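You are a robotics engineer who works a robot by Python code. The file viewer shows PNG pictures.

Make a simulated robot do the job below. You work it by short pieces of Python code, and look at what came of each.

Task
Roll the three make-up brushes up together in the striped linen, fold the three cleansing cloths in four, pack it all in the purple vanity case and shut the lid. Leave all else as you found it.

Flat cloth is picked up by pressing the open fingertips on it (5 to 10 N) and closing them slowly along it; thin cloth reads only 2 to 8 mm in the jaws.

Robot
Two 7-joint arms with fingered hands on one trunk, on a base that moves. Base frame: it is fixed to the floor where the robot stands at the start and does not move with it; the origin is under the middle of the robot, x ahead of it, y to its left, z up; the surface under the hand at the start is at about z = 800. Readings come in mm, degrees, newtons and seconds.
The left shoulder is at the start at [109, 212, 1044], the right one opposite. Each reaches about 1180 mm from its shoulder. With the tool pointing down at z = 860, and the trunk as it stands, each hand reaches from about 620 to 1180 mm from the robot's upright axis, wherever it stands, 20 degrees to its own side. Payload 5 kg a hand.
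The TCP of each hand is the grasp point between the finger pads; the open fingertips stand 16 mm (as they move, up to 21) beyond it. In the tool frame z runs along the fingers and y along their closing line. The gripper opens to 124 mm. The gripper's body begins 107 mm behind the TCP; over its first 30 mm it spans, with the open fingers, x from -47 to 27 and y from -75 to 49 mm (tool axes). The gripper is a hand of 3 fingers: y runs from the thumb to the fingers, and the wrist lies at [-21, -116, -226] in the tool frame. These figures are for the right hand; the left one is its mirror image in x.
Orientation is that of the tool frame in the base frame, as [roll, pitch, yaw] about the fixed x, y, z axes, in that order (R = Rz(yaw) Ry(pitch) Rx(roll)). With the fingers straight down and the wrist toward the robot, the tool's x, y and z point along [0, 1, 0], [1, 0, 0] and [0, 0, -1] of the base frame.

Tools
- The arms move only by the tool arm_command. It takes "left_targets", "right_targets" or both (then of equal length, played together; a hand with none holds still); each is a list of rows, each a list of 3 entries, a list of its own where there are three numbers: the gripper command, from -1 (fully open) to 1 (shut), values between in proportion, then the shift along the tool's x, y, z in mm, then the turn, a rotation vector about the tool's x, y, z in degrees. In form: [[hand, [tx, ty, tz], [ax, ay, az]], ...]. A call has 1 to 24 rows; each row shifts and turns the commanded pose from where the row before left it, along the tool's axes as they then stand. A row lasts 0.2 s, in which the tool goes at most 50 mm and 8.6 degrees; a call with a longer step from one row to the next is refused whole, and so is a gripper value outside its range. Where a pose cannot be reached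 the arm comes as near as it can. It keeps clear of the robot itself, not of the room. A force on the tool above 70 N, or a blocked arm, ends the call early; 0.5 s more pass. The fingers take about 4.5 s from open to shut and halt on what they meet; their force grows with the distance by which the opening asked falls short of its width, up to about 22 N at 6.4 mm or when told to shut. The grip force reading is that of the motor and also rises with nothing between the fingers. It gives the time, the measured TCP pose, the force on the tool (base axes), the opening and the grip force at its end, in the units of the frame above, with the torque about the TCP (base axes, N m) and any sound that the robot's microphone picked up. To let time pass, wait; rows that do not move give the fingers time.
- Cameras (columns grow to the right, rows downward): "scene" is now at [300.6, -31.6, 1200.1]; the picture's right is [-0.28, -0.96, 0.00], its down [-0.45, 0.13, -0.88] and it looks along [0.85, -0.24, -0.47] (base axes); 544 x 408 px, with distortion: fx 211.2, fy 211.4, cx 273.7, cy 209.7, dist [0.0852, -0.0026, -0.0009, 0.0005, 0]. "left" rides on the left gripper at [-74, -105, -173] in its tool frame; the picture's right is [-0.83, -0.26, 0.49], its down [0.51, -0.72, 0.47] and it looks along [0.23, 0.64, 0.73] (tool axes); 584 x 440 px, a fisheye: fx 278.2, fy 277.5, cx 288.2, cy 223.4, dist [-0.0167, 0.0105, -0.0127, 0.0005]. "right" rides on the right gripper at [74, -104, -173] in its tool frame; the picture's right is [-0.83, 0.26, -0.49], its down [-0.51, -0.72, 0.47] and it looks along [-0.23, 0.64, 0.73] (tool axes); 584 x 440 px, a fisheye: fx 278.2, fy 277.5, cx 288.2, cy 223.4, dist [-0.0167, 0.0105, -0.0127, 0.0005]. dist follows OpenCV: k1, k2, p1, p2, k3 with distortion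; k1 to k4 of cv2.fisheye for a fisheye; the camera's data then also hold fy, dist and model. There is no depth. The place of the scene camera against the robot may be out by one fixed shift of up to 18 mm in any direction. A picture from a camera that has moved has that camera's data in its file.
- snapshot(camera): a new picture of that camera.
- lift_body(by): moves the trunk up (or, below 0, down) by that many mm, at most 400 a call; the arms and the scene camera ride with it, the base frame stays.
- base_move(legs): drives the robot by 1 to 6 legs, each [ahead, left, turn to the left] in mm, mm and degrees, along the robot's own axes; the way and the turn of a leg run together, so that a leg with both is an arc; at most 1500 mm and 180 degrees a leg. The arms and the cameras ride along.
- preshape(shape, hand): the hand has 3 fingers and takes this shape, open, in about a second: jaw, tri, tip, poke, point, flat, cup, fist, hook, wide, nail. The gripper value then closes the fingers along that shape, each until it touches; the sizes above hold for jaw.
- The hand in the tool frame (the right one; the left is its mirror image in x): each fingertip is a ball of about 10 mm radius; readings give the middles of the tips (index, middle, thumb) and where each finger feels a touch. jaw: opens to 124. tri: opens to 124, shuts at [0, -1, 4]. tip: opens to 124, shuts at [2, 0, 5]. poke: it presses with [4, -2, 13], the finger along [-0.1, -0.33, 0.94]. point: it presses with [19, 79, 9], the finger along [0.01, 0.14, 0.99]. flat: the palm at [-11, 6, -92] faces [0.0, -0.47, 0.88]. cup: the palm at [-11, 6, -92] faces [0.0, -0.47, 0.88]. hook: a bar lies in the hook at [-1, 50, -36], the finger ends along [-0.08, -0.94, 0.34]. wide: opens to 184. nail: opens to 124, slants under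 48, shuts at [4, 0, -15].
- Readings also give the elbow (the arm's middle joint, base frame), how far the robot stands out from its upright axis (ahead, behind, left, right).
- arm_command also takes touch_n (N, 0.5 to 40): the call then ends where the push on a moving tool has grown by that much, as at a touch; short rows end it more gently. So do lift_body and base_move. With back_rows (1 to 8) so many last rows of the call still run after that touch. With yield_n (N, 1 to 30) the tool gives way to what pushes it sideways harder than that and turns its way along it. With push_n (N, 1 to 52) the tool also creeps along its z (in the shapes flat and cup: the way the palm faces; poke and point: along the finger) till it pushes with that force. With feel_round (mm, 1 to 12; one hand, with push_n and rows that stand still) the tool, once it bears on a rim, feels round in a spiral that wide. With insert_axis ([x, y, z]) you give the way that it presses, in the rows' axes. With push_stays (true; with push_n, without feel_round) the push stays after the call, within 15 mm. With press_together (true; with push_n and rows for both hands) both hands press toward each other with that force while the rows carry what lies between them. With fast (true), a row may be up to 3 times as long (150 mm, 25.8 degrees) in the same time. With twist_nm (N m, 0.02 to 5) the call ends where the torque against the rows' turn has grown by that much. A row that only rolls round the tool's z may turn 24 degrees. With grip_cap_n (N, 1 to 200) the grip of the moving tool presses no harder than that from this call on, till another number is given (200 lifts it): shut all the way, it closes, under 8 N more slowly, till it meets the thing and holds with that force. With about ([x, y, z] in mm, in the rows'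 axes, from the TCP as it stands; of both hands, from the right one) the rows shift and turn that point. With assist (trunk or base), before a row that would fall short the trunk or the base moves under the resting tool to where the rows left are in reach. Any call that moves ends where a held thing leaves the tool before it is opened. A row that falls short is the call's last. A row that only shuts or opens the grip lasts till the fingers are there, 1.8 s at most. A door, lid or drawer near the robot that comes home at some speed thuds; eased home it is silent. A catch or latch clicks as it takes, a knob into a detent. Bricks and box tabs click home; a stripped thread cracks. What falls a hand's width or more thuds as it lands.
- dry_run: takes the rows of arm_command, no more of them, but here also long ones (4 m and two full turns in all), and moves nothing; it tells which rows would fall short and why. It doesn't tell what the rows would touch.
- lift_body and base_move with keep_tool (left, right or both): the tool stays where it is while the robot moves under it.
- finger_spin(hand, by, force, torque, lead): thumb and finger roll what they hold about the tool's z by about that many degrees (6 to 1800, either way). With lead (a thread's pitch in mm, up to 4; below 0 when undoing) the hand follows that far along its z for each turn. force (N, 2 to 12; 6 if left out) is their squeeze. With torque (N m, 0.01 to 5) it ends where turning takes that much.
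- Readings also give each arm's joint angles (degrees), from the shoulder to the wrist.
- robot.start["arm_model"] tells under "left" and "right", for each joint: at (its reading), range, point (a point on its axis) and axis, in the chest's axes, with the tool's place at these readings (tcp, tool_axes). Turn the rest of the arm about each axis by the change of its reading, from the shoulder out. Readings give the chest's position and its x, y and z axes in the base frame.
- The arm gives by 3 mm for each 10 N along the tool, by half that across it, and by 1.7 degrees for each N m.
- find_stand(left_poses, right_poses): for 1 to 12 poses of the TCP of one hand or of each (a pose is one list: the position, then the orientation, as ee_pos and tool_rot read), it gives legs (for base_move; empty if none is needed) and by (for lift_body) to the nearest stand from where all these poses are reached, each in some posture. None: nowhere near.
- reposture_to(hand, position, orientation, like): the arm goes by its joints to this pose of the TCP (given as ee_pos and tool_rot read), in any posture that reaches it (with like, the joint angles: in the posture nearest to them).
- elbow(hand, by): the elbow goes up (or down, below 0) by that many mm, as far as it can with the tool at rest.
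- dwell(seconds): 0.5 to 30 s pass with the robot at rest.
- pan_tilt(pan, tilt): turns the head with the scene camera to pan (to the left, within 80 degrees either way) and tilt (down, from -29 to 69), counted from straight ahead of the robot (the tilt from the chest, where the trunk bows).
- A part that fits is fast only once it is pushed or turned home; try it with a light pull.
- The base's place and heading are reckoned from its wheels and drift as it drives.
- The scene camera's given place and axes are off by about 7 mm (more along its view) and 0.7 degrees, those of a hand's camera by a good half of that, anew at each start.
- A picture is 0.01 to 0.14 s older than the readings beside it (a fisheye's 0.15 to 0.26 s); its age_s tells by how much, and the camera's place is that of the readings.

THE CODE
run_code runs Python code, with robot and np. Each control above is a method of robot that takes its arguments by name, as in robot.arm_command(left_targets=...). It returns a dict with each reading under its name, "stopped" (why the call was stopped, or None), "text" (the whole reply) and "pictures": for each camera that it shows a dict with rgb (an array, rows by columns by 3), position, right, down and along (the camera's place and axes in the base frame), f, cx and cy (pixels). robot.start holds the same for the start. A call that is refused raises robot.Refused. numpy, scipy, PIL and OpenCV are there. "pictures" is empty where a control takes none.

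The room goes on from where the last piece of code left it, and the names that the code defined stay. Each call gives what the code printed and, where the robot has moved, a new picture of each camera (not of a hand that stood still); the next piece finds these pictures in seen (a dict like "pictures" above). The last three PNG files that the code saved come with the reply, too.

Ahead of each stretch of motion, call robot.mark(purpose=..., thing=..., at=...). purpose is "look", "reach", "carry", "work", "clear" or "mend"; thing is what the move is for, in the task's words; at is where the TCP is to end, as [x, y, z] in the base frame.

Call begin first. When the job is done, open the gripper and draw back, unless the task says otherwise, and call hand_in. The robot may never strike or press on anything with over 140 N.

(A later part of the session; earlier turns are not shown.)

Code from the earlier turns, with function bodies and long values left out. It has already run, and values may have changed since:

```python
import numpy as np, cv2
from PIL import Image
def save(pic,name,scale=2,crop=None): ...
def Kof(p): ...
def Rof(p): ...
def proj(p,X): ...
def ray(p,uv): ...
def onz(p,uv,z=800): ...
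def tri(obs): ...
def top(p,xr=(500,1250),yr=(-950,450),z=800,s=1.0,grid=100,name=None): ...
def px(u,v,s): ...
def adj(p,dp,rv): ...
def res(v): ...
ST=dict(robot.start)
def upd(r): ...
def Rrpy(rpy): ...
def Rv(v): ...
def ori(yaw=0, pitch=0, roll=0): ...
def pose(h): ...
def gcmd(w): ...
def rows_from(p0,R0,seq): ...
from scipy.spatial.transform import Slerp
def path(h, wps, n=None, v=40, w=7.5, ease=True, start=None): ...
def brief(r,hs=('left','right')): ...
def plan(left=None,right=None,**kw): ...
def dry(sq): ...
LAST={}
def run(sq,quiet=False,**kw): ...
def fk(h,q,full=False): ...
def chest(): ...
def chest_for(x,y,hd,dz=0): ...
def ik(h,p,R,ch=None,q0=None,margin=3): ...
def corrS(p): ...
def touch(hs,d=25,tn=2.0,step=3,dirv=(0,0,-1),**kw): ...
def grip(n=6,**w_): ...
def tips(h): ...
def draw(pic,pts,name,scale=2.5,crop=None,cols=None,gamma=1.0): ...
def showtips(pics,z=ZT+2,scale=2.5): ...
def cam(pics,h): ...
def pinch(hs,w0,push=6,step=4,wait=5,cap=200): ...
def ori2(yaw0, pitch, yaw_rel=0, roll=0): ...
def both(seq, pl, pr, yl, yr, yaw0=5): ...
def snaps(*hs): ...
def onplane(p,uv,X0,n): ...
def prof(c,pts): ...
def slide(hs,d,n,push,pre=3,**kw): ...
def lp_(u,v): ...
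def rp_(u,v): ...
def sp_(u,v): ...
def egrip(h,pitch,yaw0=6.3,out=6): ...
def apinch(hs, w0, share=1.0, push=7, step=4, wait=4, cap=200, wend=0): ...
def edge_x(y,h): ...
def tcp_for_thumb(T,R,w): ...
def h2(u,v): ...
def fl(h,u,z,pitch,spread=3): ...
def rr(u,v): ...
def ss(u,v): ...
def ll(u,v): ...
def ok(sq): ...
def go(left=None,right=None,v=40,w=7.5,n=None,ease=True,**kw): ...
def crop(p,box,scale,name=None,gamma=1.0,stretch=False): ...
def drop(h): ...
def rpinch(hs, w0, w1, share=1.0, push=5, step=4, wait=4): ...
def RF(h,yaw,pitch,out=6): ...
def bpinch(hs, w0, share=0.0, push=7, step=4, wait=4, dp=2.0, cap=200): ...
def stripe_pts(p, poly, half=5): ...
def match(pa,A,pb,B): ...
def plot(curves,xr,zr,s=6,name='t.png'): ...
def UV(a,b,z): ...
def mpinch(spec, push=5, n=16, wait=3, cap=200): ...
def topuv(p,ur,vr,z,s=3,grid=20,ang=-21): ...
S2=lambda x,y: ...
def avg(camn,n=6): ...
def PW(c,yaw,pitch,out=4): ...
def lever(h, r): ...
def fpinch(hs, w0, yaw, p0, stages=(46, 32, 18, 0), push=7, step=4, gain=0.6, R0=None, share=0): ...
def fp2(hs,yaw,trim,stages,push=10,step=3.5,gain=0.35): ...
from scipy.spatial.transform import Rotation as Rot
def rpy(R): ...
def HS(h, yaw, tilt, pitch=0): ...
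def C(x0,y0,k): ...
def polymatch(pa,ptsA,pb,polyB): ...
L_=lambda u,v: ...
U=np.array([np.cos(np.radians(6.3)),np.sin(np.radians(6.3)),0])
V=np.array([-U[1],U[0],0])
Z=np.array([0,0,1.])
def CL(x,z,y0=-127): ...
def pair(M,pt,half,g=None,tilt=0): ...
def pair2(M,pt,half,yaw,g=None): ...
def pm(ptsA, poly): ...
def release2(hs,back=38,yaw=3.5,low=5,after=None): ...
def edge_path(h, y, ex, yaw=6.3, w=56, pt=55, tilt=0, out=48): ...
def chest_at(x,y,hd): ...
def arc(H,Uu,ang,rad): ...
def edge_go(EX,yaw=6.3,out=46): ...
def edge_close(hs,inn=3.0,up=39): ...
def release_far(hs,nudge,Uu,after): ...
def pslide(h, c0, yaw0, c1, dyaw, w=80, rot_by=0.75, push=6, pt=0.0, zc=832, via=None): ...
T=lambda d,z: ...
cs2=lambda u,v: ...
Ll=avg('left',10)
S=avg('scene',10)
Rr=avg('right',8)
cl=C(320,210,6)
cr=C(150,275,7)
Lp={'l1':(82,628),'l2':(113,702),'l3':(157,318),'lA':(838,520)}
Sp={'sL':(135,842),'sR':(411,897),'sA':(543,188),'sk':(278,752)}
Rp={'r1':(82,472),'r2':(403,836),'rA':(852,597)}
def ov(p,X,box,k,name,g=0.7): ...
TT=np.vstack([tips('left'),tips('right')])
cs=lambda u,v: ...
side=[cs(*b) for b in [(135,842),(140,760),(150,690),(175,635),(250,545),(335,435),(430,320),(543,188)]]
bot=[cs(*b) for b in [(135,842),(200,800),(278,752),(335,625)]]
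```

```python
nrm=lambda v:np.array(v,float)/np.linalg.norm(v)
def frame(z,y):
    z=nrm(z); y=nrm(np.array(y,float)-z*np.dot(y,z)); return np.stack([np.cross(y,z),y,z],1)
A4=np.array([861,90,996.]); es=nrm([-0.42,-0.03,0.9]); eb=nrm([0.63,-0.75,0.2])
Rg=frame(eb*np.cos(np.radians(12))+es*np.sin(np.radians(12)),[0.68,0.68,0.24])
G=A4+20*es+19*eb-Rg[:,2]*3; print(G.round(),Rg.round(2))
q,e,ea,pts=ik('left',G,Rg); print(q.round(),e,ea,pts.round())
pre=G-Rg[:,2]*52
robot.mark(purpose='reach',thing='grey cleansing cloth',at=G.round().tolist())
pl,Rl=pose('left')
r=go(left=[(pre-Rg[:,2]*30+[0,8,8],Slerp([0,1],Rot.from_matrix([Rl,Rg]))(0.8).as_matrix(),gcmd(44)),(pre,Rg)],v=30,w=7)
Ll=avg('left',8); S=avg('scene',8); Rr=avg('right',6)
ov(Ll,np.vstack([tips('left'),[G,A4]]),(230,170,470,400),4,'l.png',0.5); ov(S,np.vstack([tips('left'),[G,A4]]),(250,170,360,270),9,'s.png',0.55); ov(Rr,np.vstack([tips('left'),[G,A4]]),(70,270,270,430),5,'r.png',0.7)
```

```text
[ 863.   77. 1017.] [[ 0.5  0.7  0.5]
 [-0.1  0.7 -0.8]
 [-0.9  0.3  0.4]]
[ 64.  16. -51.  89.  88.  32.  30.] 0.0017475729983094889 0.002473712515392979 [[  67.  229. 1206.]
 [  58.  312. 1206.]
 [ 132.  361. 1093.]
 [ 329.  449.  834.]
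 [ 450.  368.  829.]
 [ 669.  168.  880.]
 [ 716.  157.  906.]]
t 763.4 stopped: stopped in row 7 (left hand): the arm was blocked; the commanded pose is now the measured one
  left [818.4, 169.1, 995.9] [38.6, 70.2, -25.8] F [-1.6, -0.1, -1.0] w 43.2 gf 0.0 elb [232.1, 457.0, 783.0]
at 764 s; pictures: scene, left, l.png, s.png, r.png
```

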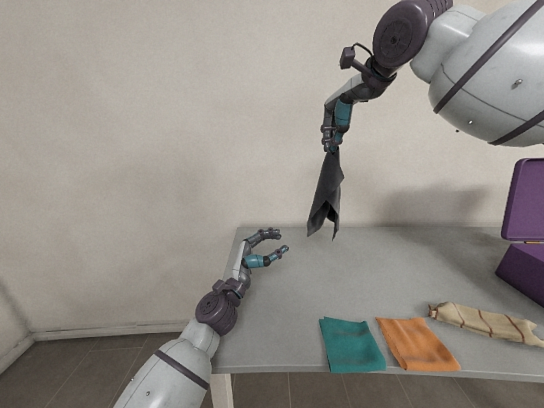

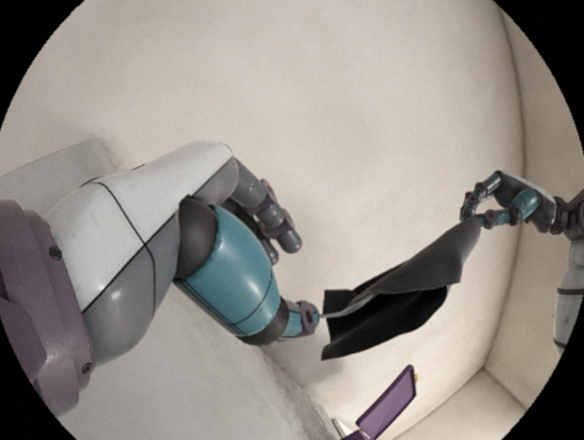

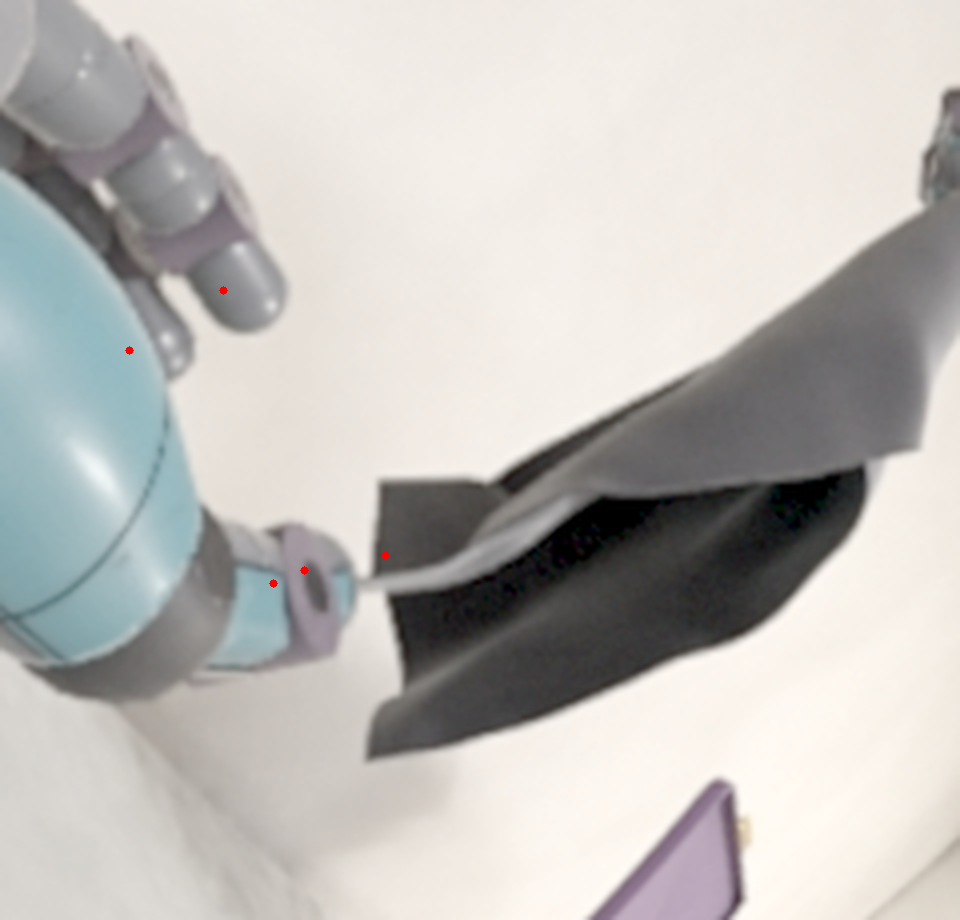

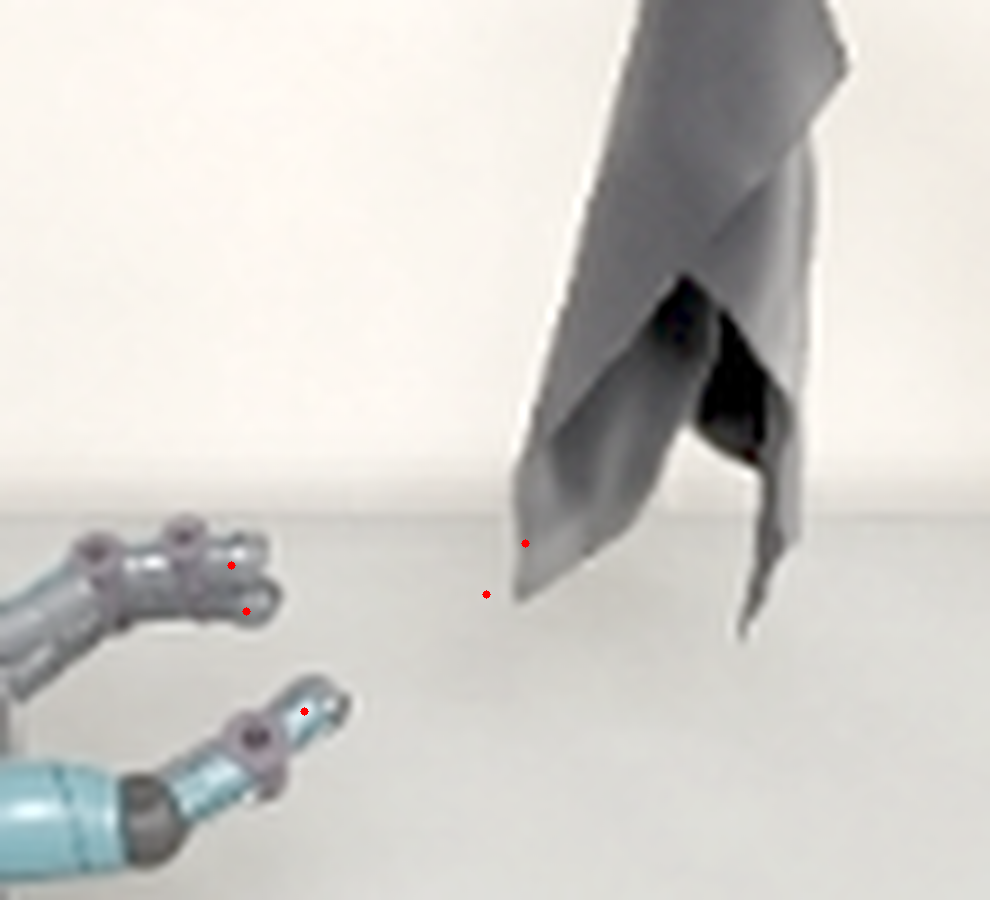

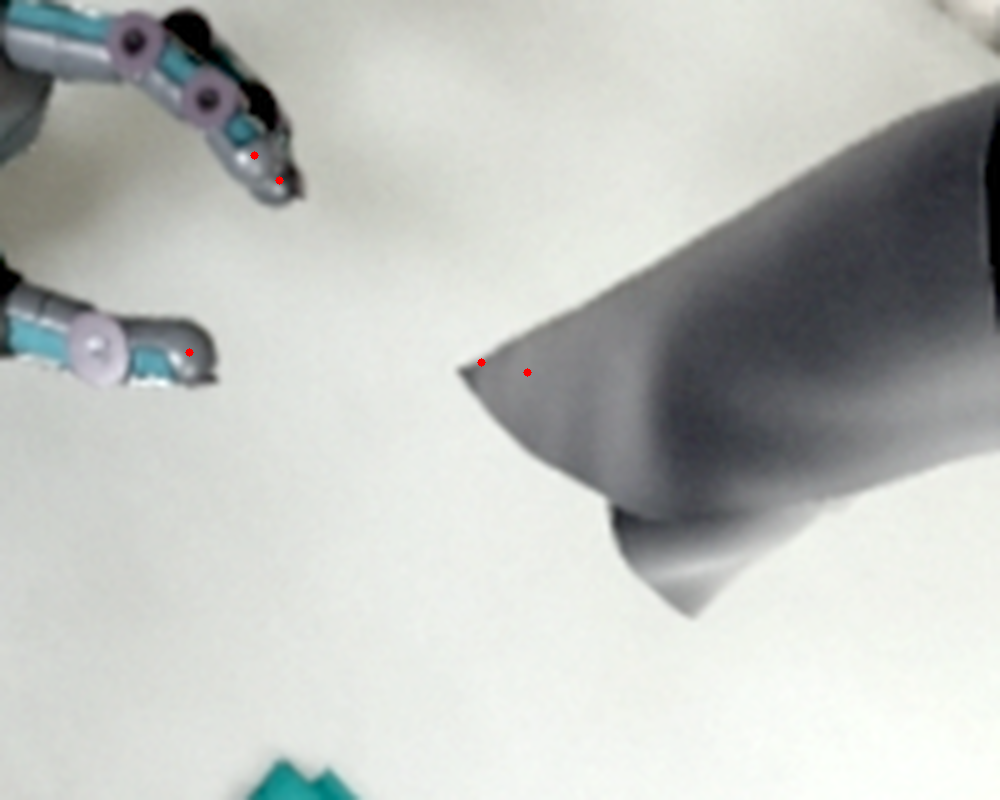

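```python
print(LAST['r']['text'])
def links(h,q=None):
    cp,cR=chest(); q=ST[h+'_joint angles'] if q is None else q
    return fk(h,np.array(q,float),True)[2]@cR.T+cp
pts=links('left'); print(pts.round())
def tabledist(P):
    # distance of points to the table slab
    P=np.atleast_2d(P); c=np.array([565,345,0.]); a=(P-c)@U; b=(P-c)@V
    return np.sqrt(np.maximum(-a,0)**2+np.maximum(b,0)**2+np.maximum(np.maximum(P[:,2]-797,772-P[:,2]),0)**2)
def armclear(pts):
    out=[]
    for i in (3,4,5):
        L=np.linspace(pts[i],pts[i+1],25); d=tabledist(L); out.append((round(float(d.min())),L[d.argmin()].round().tolist()))
    return out
print(armclear(pts))
```

```text
t: 763.4
left_ee_pos: [818.4, 169.1, 995.9]
left_tool_rot: [38.6, 70.2, -25.8]
left_wrist_force: [-1.6, -0.1, -1.0]
left_ft_torque: [-0.12, -0.01, 0.17]
left_gripper_width: 43.2
left_grip_force: 0.0
left_shape: jaw
left_fingertips: [[-8.9, 32.1, 4.6], [16.5, 31.8, 5.7], [-0.3, -32.6, 3.7]]
left_joint angles: [49.6, 17.0, -24.9, 97.9, 128.7, -5.8, -12.9]
left_elbow: [232.1, 457.0, 783.0]
right_ee_pos: [878.4, 38.1, 1270.5]
right_tool_rot: [169.9, -0.3, 110.3]
right_wrist_force: [-0.1, -0.4, -0.8]
right_ft_torque: [0.11, -0.08, 0.03]
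right_gripper_width: 0.0
right_grip_force: 21.9
right_shape: jaw
right_fingertips: [[8.5, 8.3, 3.8], [-14.3, 5.4, 3.6], [-0.9, -5.7, 1.6]]
right_joint angles: [123.7, 39.5, -62.7, 90.9, 66.5, -81.0, 33.8]
right_elbow: [518.0, -346.0, 1250.0]
left joints allow a turn about the tool's z of: [170.0, -200.0]
the left forearm leant on something, up to 29 N
trunk travel left (down, up): [-401.0, 162.0]
robot x, y, heading: [2.3, 90.7, 6.1]
stands out: [920.0, 270.0, 420.0, 590.0]
chest position: [62.0, 99.5, 1216.1]
chest axes: [[0.8649, 0.0923, -0.4934], [-0.106, 0.9944, 0.0001], [0.4906, 0.0522, 0.8698]]
head pan, tilt: [0.0, 24.1]
stops so far: 1
stopped in row 7 (left hand): the arm was blocked; the commanded pose is now the measured one
[[  66.  229. 1206.]
 [  57.  312. 1206.]
 [  99.  359. 1077.]
 [ 231.  457.  783.]
 [ 371.  418.  797.]
 [ 636.  313.  892.]
 [ 682.  290.  911.]]
[(207, [371.0, 418.0, 797.0]), (66, [548.0, 348.0, 861.0]), (95, [636.0, 313.0, 892.0])]
at 764 s; pictures: none, as the robot has not moved
```

```python
robot.mark(purpose='mend',thing='left forearm clear of the table',at=pose('left')[0].round().tolist())
r=upd(robot.elbow(hand='left',by=150)); brief(r); print(r['text'][-400:])
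pts=links('left'); print(pts.round(), armclear(pts))
q,e,ea,pts=ik('left',G+Z*70,Rg); print(q.round(),e,ea,pts.round(),armclear(pts))
print(ik('right',pose('right')[0]+Z*70,pose('right')[1])[:3])
```

```text
t 765.2 stopped: None
  left [819.8, 169.8, 995.6] [38.3, 70.3, -26.1] F [-2.0, 0.6, -0.8] w 43.2 gf 0.0 elb [236.0, 469.0, 789.0]
  right [879.1, 38.4, 1270.0] [170.0, -0.3, 110.3] F [0.2, 0.2, -0.2] w 0.0 gf 21.6 elb [518.0, -346.0, 1250.0]
 66.4, -81.0, 33.8]
right_elbow: [518.0, -346.0, 1250.0]
the left forearm leant on something, up to 13 N
trunk travel left (down, up): [-401.0, 162.0]
robot x, y, heading: [2.4, 90.8, 6.1]
stands out: [920.0, 270.0, 440.0, 590.0]
chest position: [63.3, 100.1, 1216.3]
chest axes: [[0.8646, 0.0921, -0.494], [-0.1059, 0.9944, 0.0], [0.4912, 0.0523, 0.8695]]
head pan, tilt: [0.0, 24.1]
stops so far: 1
[[  67.  229. 1206.]
 [  58.  312. 1206.]
 [ 101.  363. 1079.]
 [ 236.  469.  789.]
 [ 375.  426.  801.]
 [ 638.  313.  892.]
 [ 684.  290.  910.]] [(207, [375.0, 426.0, 801.0]), (66, [550.0, 351.0, 861.0]), (95, [638.0, 313.0, 892.0])]
[ 58.   6. -33.  94.  94.  16.  11.] 0.004349073032873499 0.005844628353817078 [[  67.  229. 1206.]
 [  58.  312. 1206.]
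 [ 123.  335. 1080.]
 [ 304.  370.  799.]
 [ 434.  308.  826.]
 [ 669.  168.  950.]
 [ 716.  157.  976.]] [(138, [434.0, 308.0, 826.0]), (92, [532.0, 250.0, 878.0]), (153, [669.0, 168.0, 950.0])]
(array([129. ,  36.6, -61.5,  85.2,  69.1, -84.8,  30.9]), np.float64(0.00019626978789253344), np.float64(0.0001518440629304297))
at 765 s; pictures: scene
```

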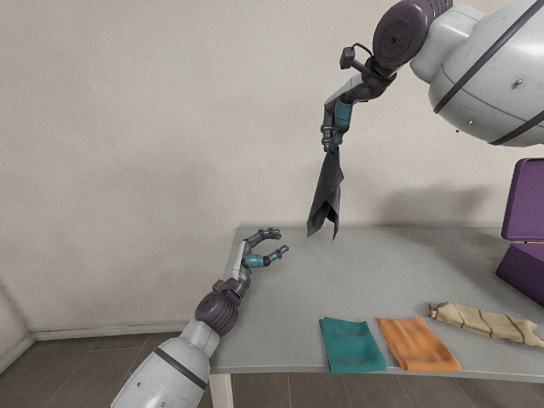

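```python
pl,Rl=pose('left'); pr,RR=pose('right')
robot.mark(purpose='mend',thing='left forearm clear of the table',at=(pl+[-5,0,80]).round().tolist())
r=go(left=[(pl+[-5,0,80],Rl)],right=[(pr+Z*70,RR)],v=28); print([l for l in r['text'].split('\n') if 'leant' in l])
pts=links('left'); print(armclear(pts))
if not r['stopped']:
    r=upd(robot.elbow(hand='left',by=130)); brief(r); print([l for l in r['text'].split('\n') if 'leant' in l])
    pts=links('left'); print(pts.round(), armclear(pts))
    q,e,ea,pts=ik('left',G+Z*70,Rg); print(q.round(),e,ea,pts.round(),armclear(pts))
```

```text
t 767.7 stopped: None
  left [814.9, 169.9, 1075.5] [38.3, 70.3, -26.1] F [-1.4, 0.4, -0.5] w 43.2 gf 0.0 elb [272.1, 534.9, 840.0]
  right [879.1, 39.8, 1341.1] [170.0, -0.3, 110.3] F [0.1, -0.3, -0.4] w 0.0 gf 22.7 elb [524.0, -323.1, 1288.0]
[]
[(219, [402.0, 474.0, 865.0]), (138, [537.0, 381.0, 927.0]), (175, [633.0, 314.0, 972.0])]
t 769.9 stopped: None
  left [815.0, 169.9, 1075.1] [38.3, 70.3, -26.0] F [-1.4, 0.4, -0.5] w 43.2 gf 0.0 elb [324.0, 631.0, 966.0]
  right [879.2, 39.9, 1340.8] [170.0, -0.3, 110.3] F [0.5, 0.2, -0.5] w 0.0 gf 21.8 elb [524.0, -323.1, 1288.0]
[]
[[  67.  229. 1207.]
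 [  58.  312. 1207.]
 [ 129.  415. 1135.]
 [ 324.  631.  966.]
 [ 439.  542.  955.]
 [ 632.  313.  971.]
 [ 678.  289.  989.]] [(282, [439.0, 542.0, 955.0]), (171, [592.0, 361.0, 968.0]), (174, [632.0, 313.0, 971.0])]
[ 78.  23. -65.  94. 109.  43.  22.] 0.00033914135996459464 0.0003540415004865503 [[  67.  229. 1207.]
 [  58.  312. 1207.]
 [ 150.  379. 1118.]
 [ 386.  508.  915.]
 [ 493.  409.  912.]
 [ 669.  168.  950.]
 [ 716.  157.  976.]] [(150, [493.0, 409.0, 912.0]), (127, [537.0, 349.0, 921.0]), (153, [669.0, 168.0, 950.0])]
at 770 s; pictures: scene, right, left
```

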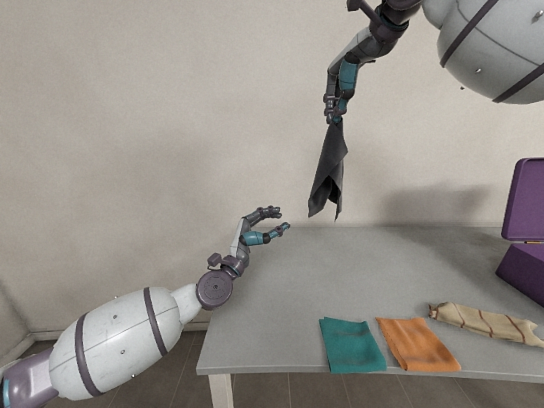

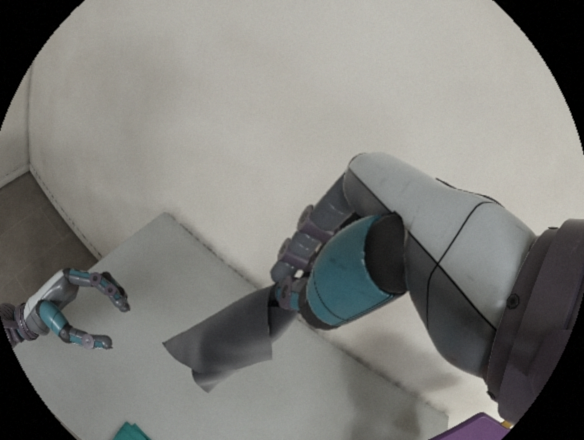

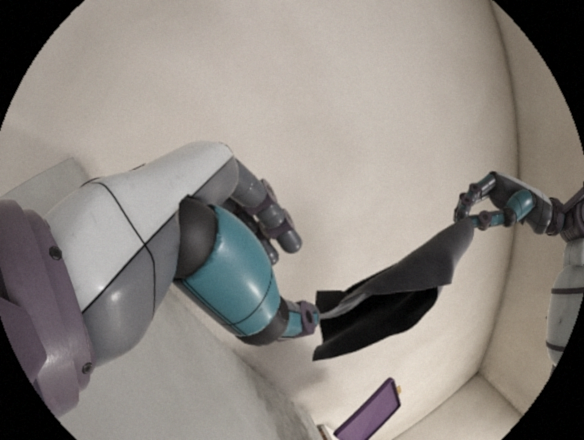

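```python
A4=np.array([857,93,1066.]); G=A4+20*es+19*eb-Rg[:,2]*3; pre=G-Rg[:,2]*42
robot.mark(purpose='reach',thing='grey cleansing cloth',at=G.round().tolist())
r=go(left=[(pre,Rg,gcmd(44))],v=25,w=6)
pts=links('left'); print(armclear(pts))
Ll=avg('left',8); S=avg('scene',8); Rr=avg('right',6)
ov(Ll,np.vstack([tips('left'),[G,A4]]),(230,170,470,400),4,'l.png',0.5); ov(S,np.vstack([tips('left'),[G,A4]]),(250,150,360,250),9,'s.png',0.55); ov(Rr,np.vstack([tips('left'),[G,A4]]),(70,270,270,430),5,'r.png',0.7)
```

```text
t 771.1 stopped: None
  left [835.7, 112.3, 1070.9] [34.1, 62.0, -17.1] F [-1.9, 0.7, -0.4] w 43.2 gf 0.0 elb [358.9, 544.1, 912.9]
[(177, [466.0, 445.0, 904.0]), (122, [539.0, 344.0, 917.0]), (137, [642.0, 203.0, 934.0])]
at 773 s; pictures: scene, left, l.png, s.png, r.png
```

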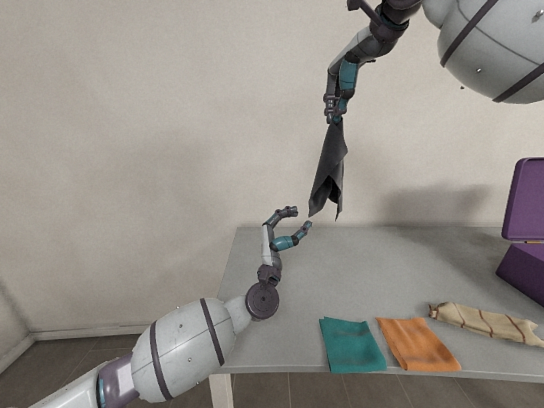

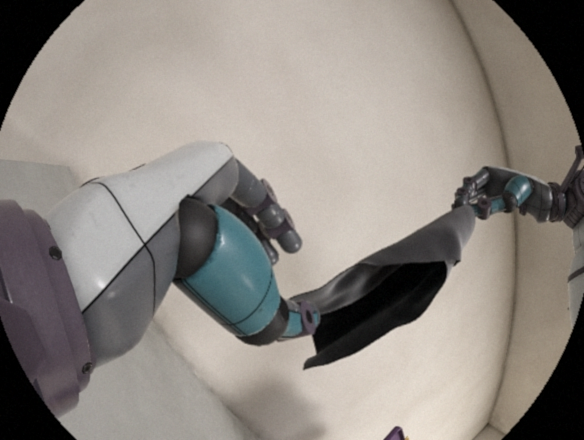

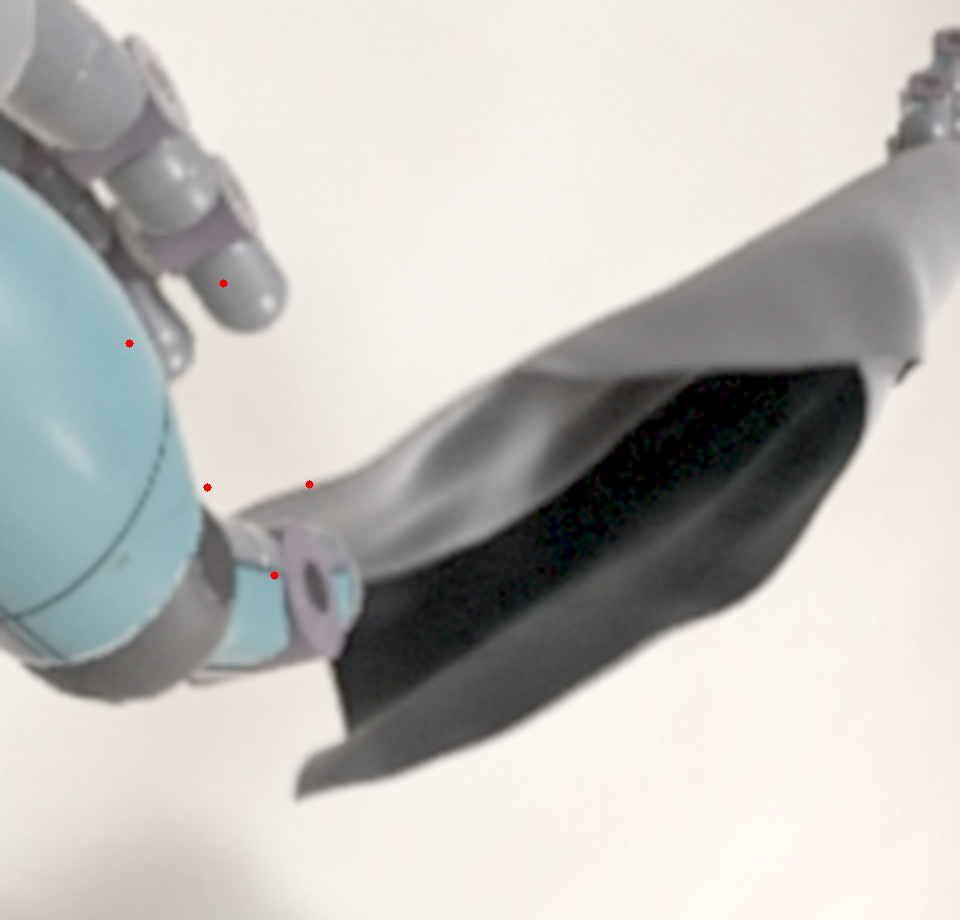

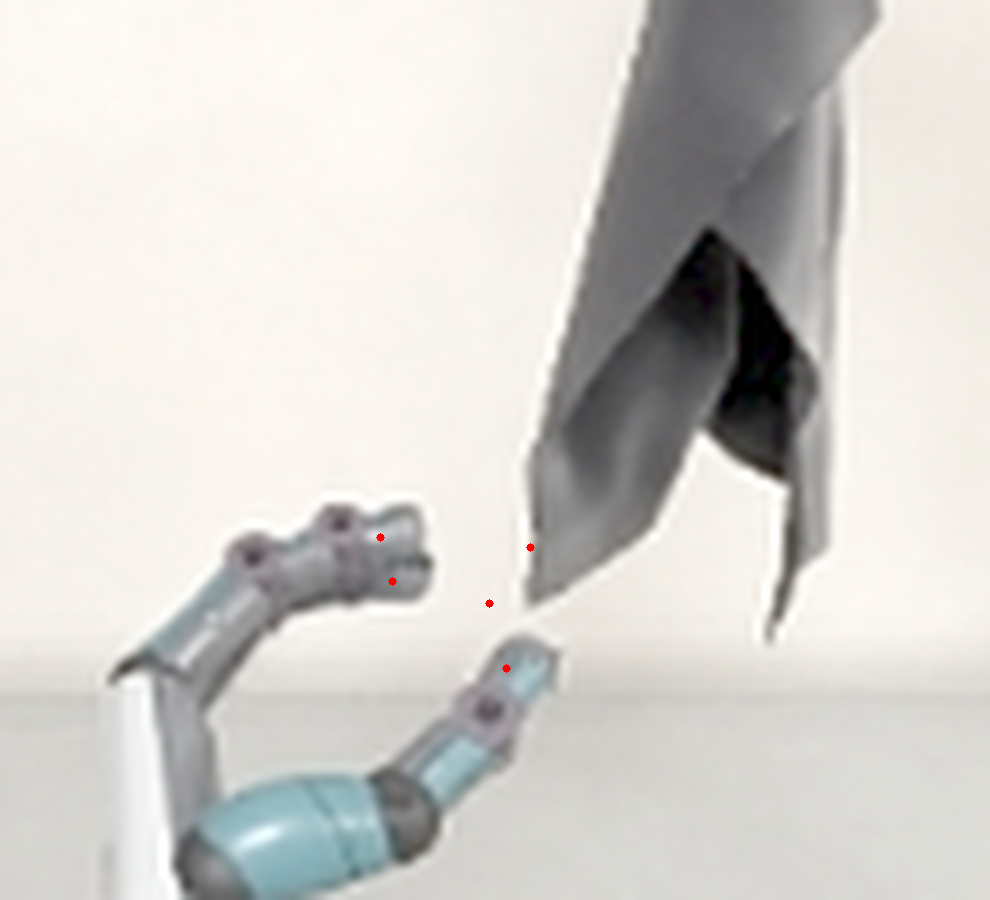

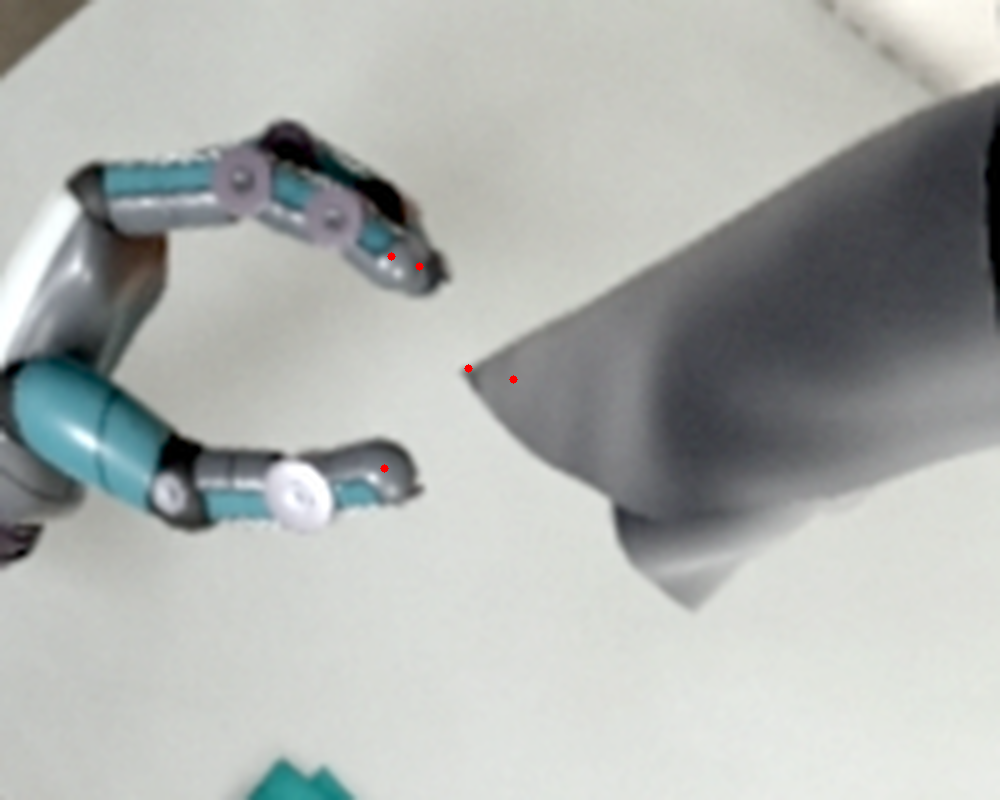

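```python
def ingrip(h,G,w0=44,n=5):
    p_,R_=pose(h)
    s=[(p_+(G-p_)*f,R_,gcmd(w0)) for f in (0.15,0.45,0.75,0.93,1.0)]
    s+=[(G,R_,gcmd(x)) for x in (34,24,15,8)]+[(G,R_,1.0)]*3
    r=run({h:s},quiet=True)
    if ST[h+'_grip_force']<18 and not r['stopped']: r=run({h:[(*pose(h),1.0)]*3},quiet=True)
    brief(r,[h]); print([l for l in r['text'].split('\n') if 'leant' in l]); return r
p_,R_=pose('left')
r=ingrip('left',p_+R_[:,2]*45-R_[:,1]*2)
Ll=avg('left',6); S=avg('scene',6); Rr=avg('right',4)
crop(Ll,(230,170,470,400),4,'l.png',0.5,True); crop(S,(250,150,360,250),9,'s.png',0.55,True); crop(Rr,(70,270,270,430),5,'r.png',0.7,True);
```

```text
t 778.1 stopped: None
  left [858.5, 76.9, 1087.9] [34.2, 62.0, -17.1] F [-1.6, 0.6, -0.7] w 0.0 gf 21.5 elb [385.0, 511.1, 917.0]
[]
at 779 s; pictures: scene, left, l.png, s.png, r.png
```

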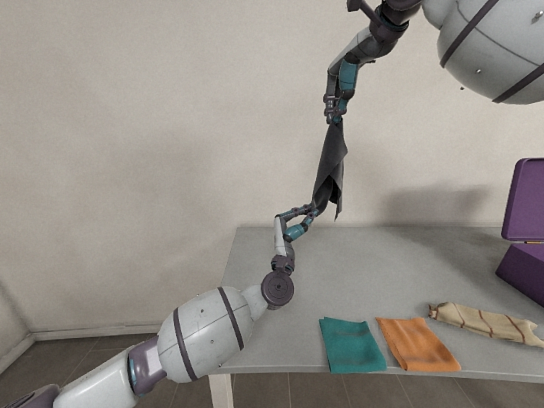

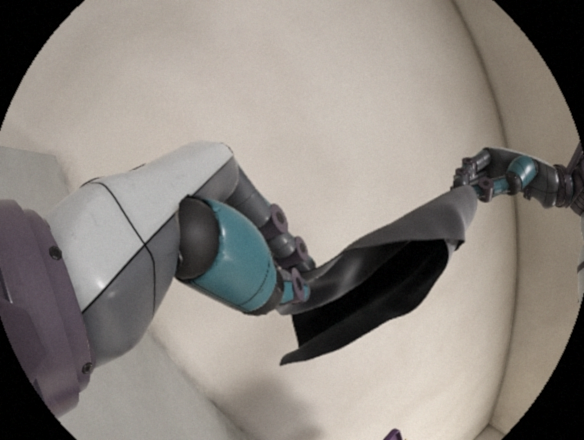

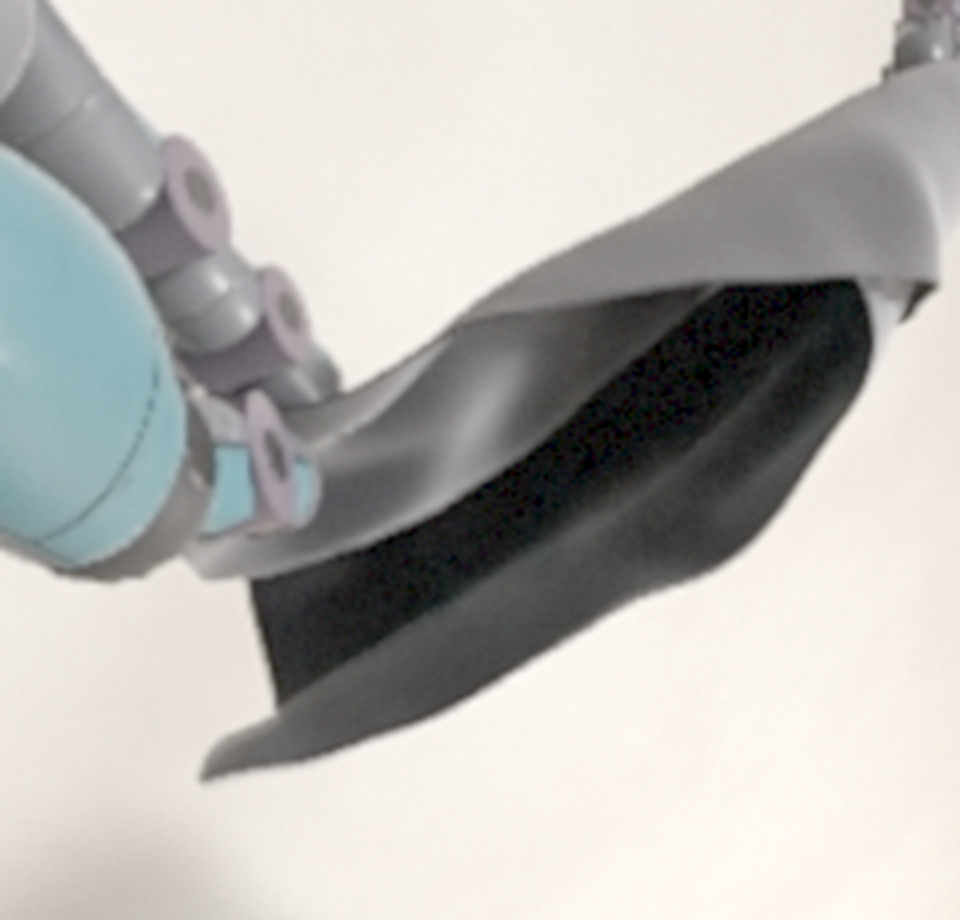

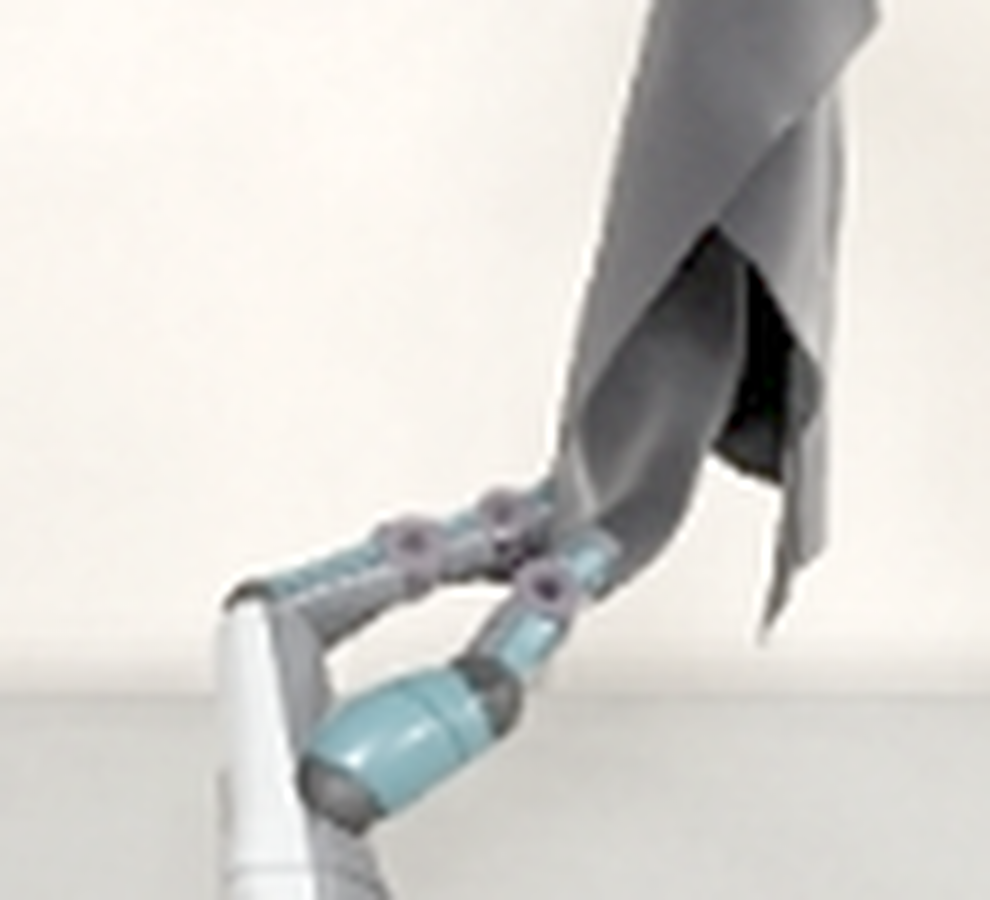

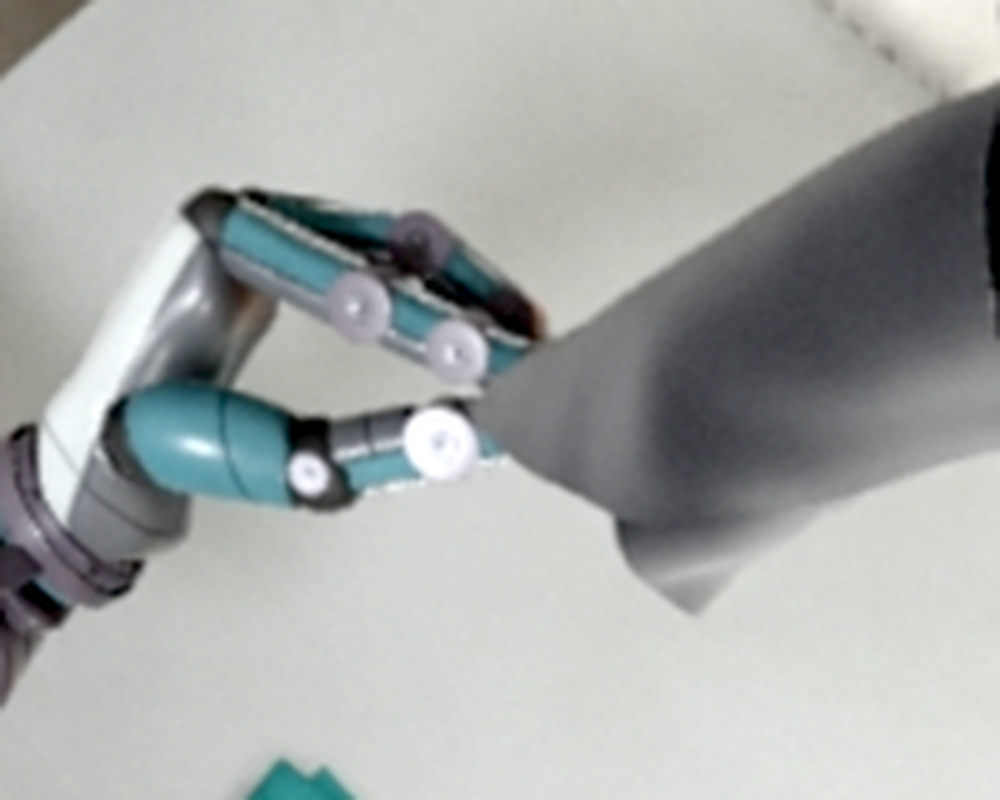

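```python
pl,Rl=pose('left'); pr,RR=pose('right')
M0=(pl+pr)/2; M1=np.array([870,80,1295.]); d0=(pr-pl); a0=np.degrees(np.arctan2(-d0[1],d0[2])); h0=np.linalg.norm(d0)/2
RL1=HS('left',12,20,15); RR1=HS('right',10,12,12)
sl=Slerp([0,1],Rot.from_matrix([Rl,RL1])); sr=Slerp([0,1],Rot.from_matrix([RR,RR1]))
WL=[];WR=[]
for f in (0.25,0.5,0.75,1.0):
    a=np.radians(a0+(88-a0)*f); hh=h0+(117-h0)*min(1,f*2); M=M0+(M1-M0)*f; dv=np.array([10*(1-f*0.5),-np.sin(a)*hh,np.cos(a)*hh])
    WL.append((M-dv,sl(f).as_matrix())); WR.append((M+dv,sr(f).as_matrix()))
sq=plan(left=WL,right=WR,v=36,w=7)
print([round(np.linalg.norm(a[0]-b[0])) for a,b in zip(sq['left'],sq['right'])], ok(sq))
RL2=HS('left',6,-32,20); print(ik('left',[860,130,1295],RL2)[:3]); RR2=HS('right',6,80); print(ik('right',[850,-130,1075],RR2)[:3])
robot.mark(purpose='work',thing='grey cleansing cloth',at=WL[-1][0].round().tolist())
if ok(sq): r=run(sq)
S=avg('scene',3); crop(S,(180,30,420,250),4,'s.png',0.6,True);
```

```text
[253, 249, 245, 241, 238, 235, 233, 231, 231, 233, 234, 233, 233, 234, 234] True
(array([ 160.9,    8.6, -115.9,   85.4,   69.1,  -77.9,   59.2]), np.float64(0.0012414939296041072), np.float64(0.0016628033438882445))
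(array([ 60.9,  41.4,  -4.1,  87.7, 104.3, -60.2,  31.3]), np.float64(0.001749348576644035), np.float64(0.0010404095568865566))
t 785.8 stopped: None
  left [864.6, 196.6, 1290.7] [165.1, 20.1, 101.9] F [-0.3, 0.3, -0.3] w 0.0 gf 21.7 elb [499.9, 483.1, 1134.1]
  right [875.5, -36.4, 1299.3] [167.9, -12.0, 99.9] F [0.0, -0.3, -0.3] w 0.0 gf 22.2 elb [482.9, -399.0, 1238.9]
at 787 s; pictures: scene, right, left, s.png
```

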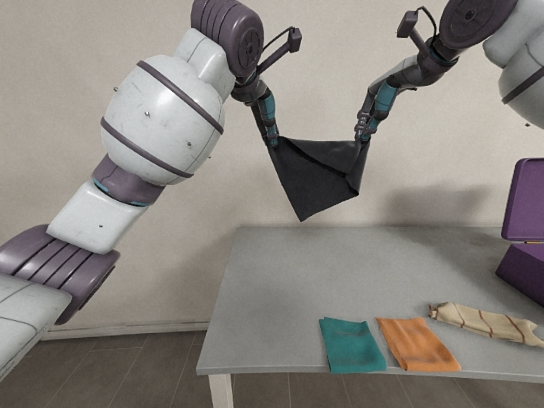

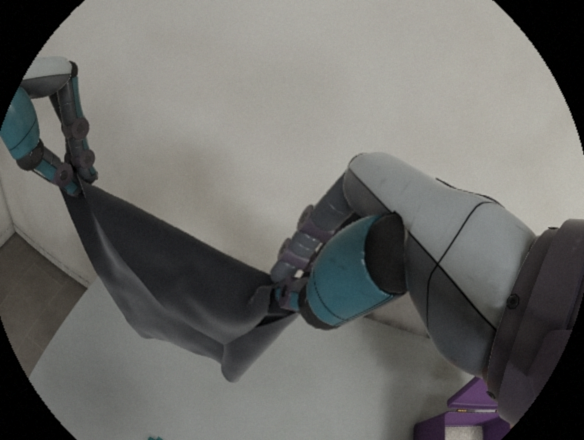

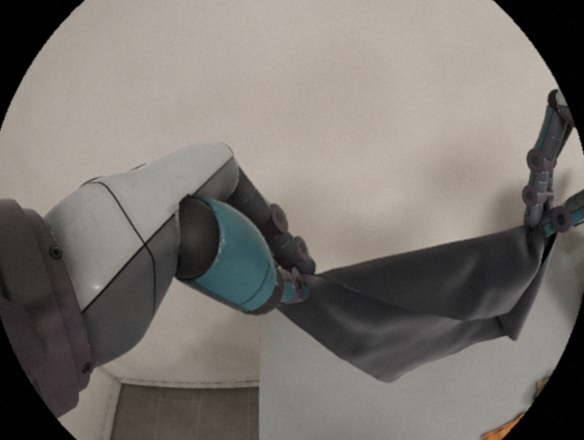

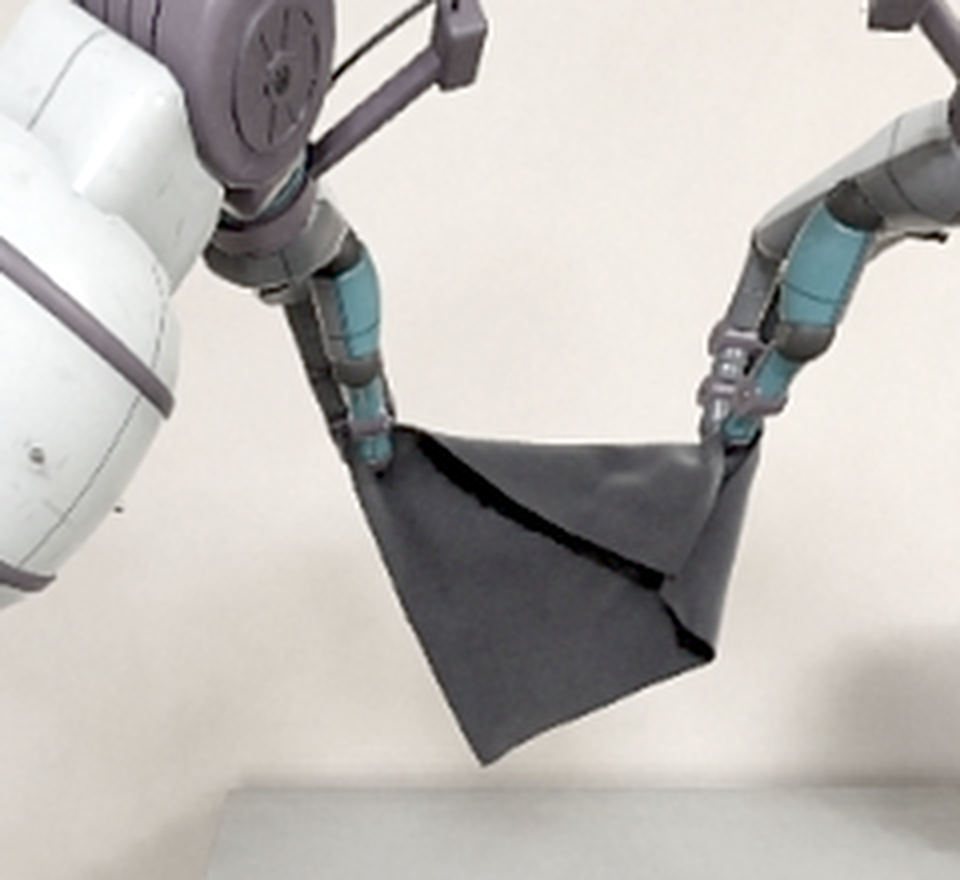

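```python
pl,Rl=pose('left'); pr,RR=pose('right')
robot.mark(purpose='reach',thing='grey cleansing cloth',at=[850,-110,1075])
RL2=HS('left',6,-30,20); RR2=HS('right',6,78)
sR=[(pr,RR,gcmd(x)) for x in (14,24,34)]+[(pr+[0,-6,6],RR,gcmd(44))]
sR+=path('right',[(pr+[-4,-50,10],HS('right',9,25,8),gcmd(44)),((855,-140,1170),HS('right',7,58,3)),((850,-110,1075),RR2)],start=sR[-1][:2],v=36,w=7)
n=len(sR)-5
sL=[(pl,Rl,1.0)]*5+path('left',[((860,150,1297),RL2)],n=n)
sq={'left':sL,'right':sR}
if ok(sq): r=run(sq); print([l for l in r['text'].split('\n') if 'leant' in l])
robot.dwell(seconds=1.0)
S=avg('scene',8); Rr=avg('right',8); Ll=avg('left',6)
crop(S,(230,100,380,260),6,'s.png',0.55,True); crop(Rr,(40,120,330,400),4,'r.png',0.5,True); crop(Ll,(200,220,460,440),4,'l.png',0.6,True);
```

```text
t 791.9 stopped: None
  left [861.3, 150.3, 1296.2] [160.1, -30.2, 96.2] F [-0.3, -0.7, -0.1] w 0.0 gf 22.1 elb [517.0, 432.0, 1276.9]
  right [849.2, -111.1, 1074.7] [-179.0, -78.2, 95.0] F [-1.4, 0.1, -0.1] w 41.3 gf 0.1 elb [341.9, -482.0, 1025.8]
[]
at 797 s; pictures: scene, right, left, s.png, r.png, l.png
```

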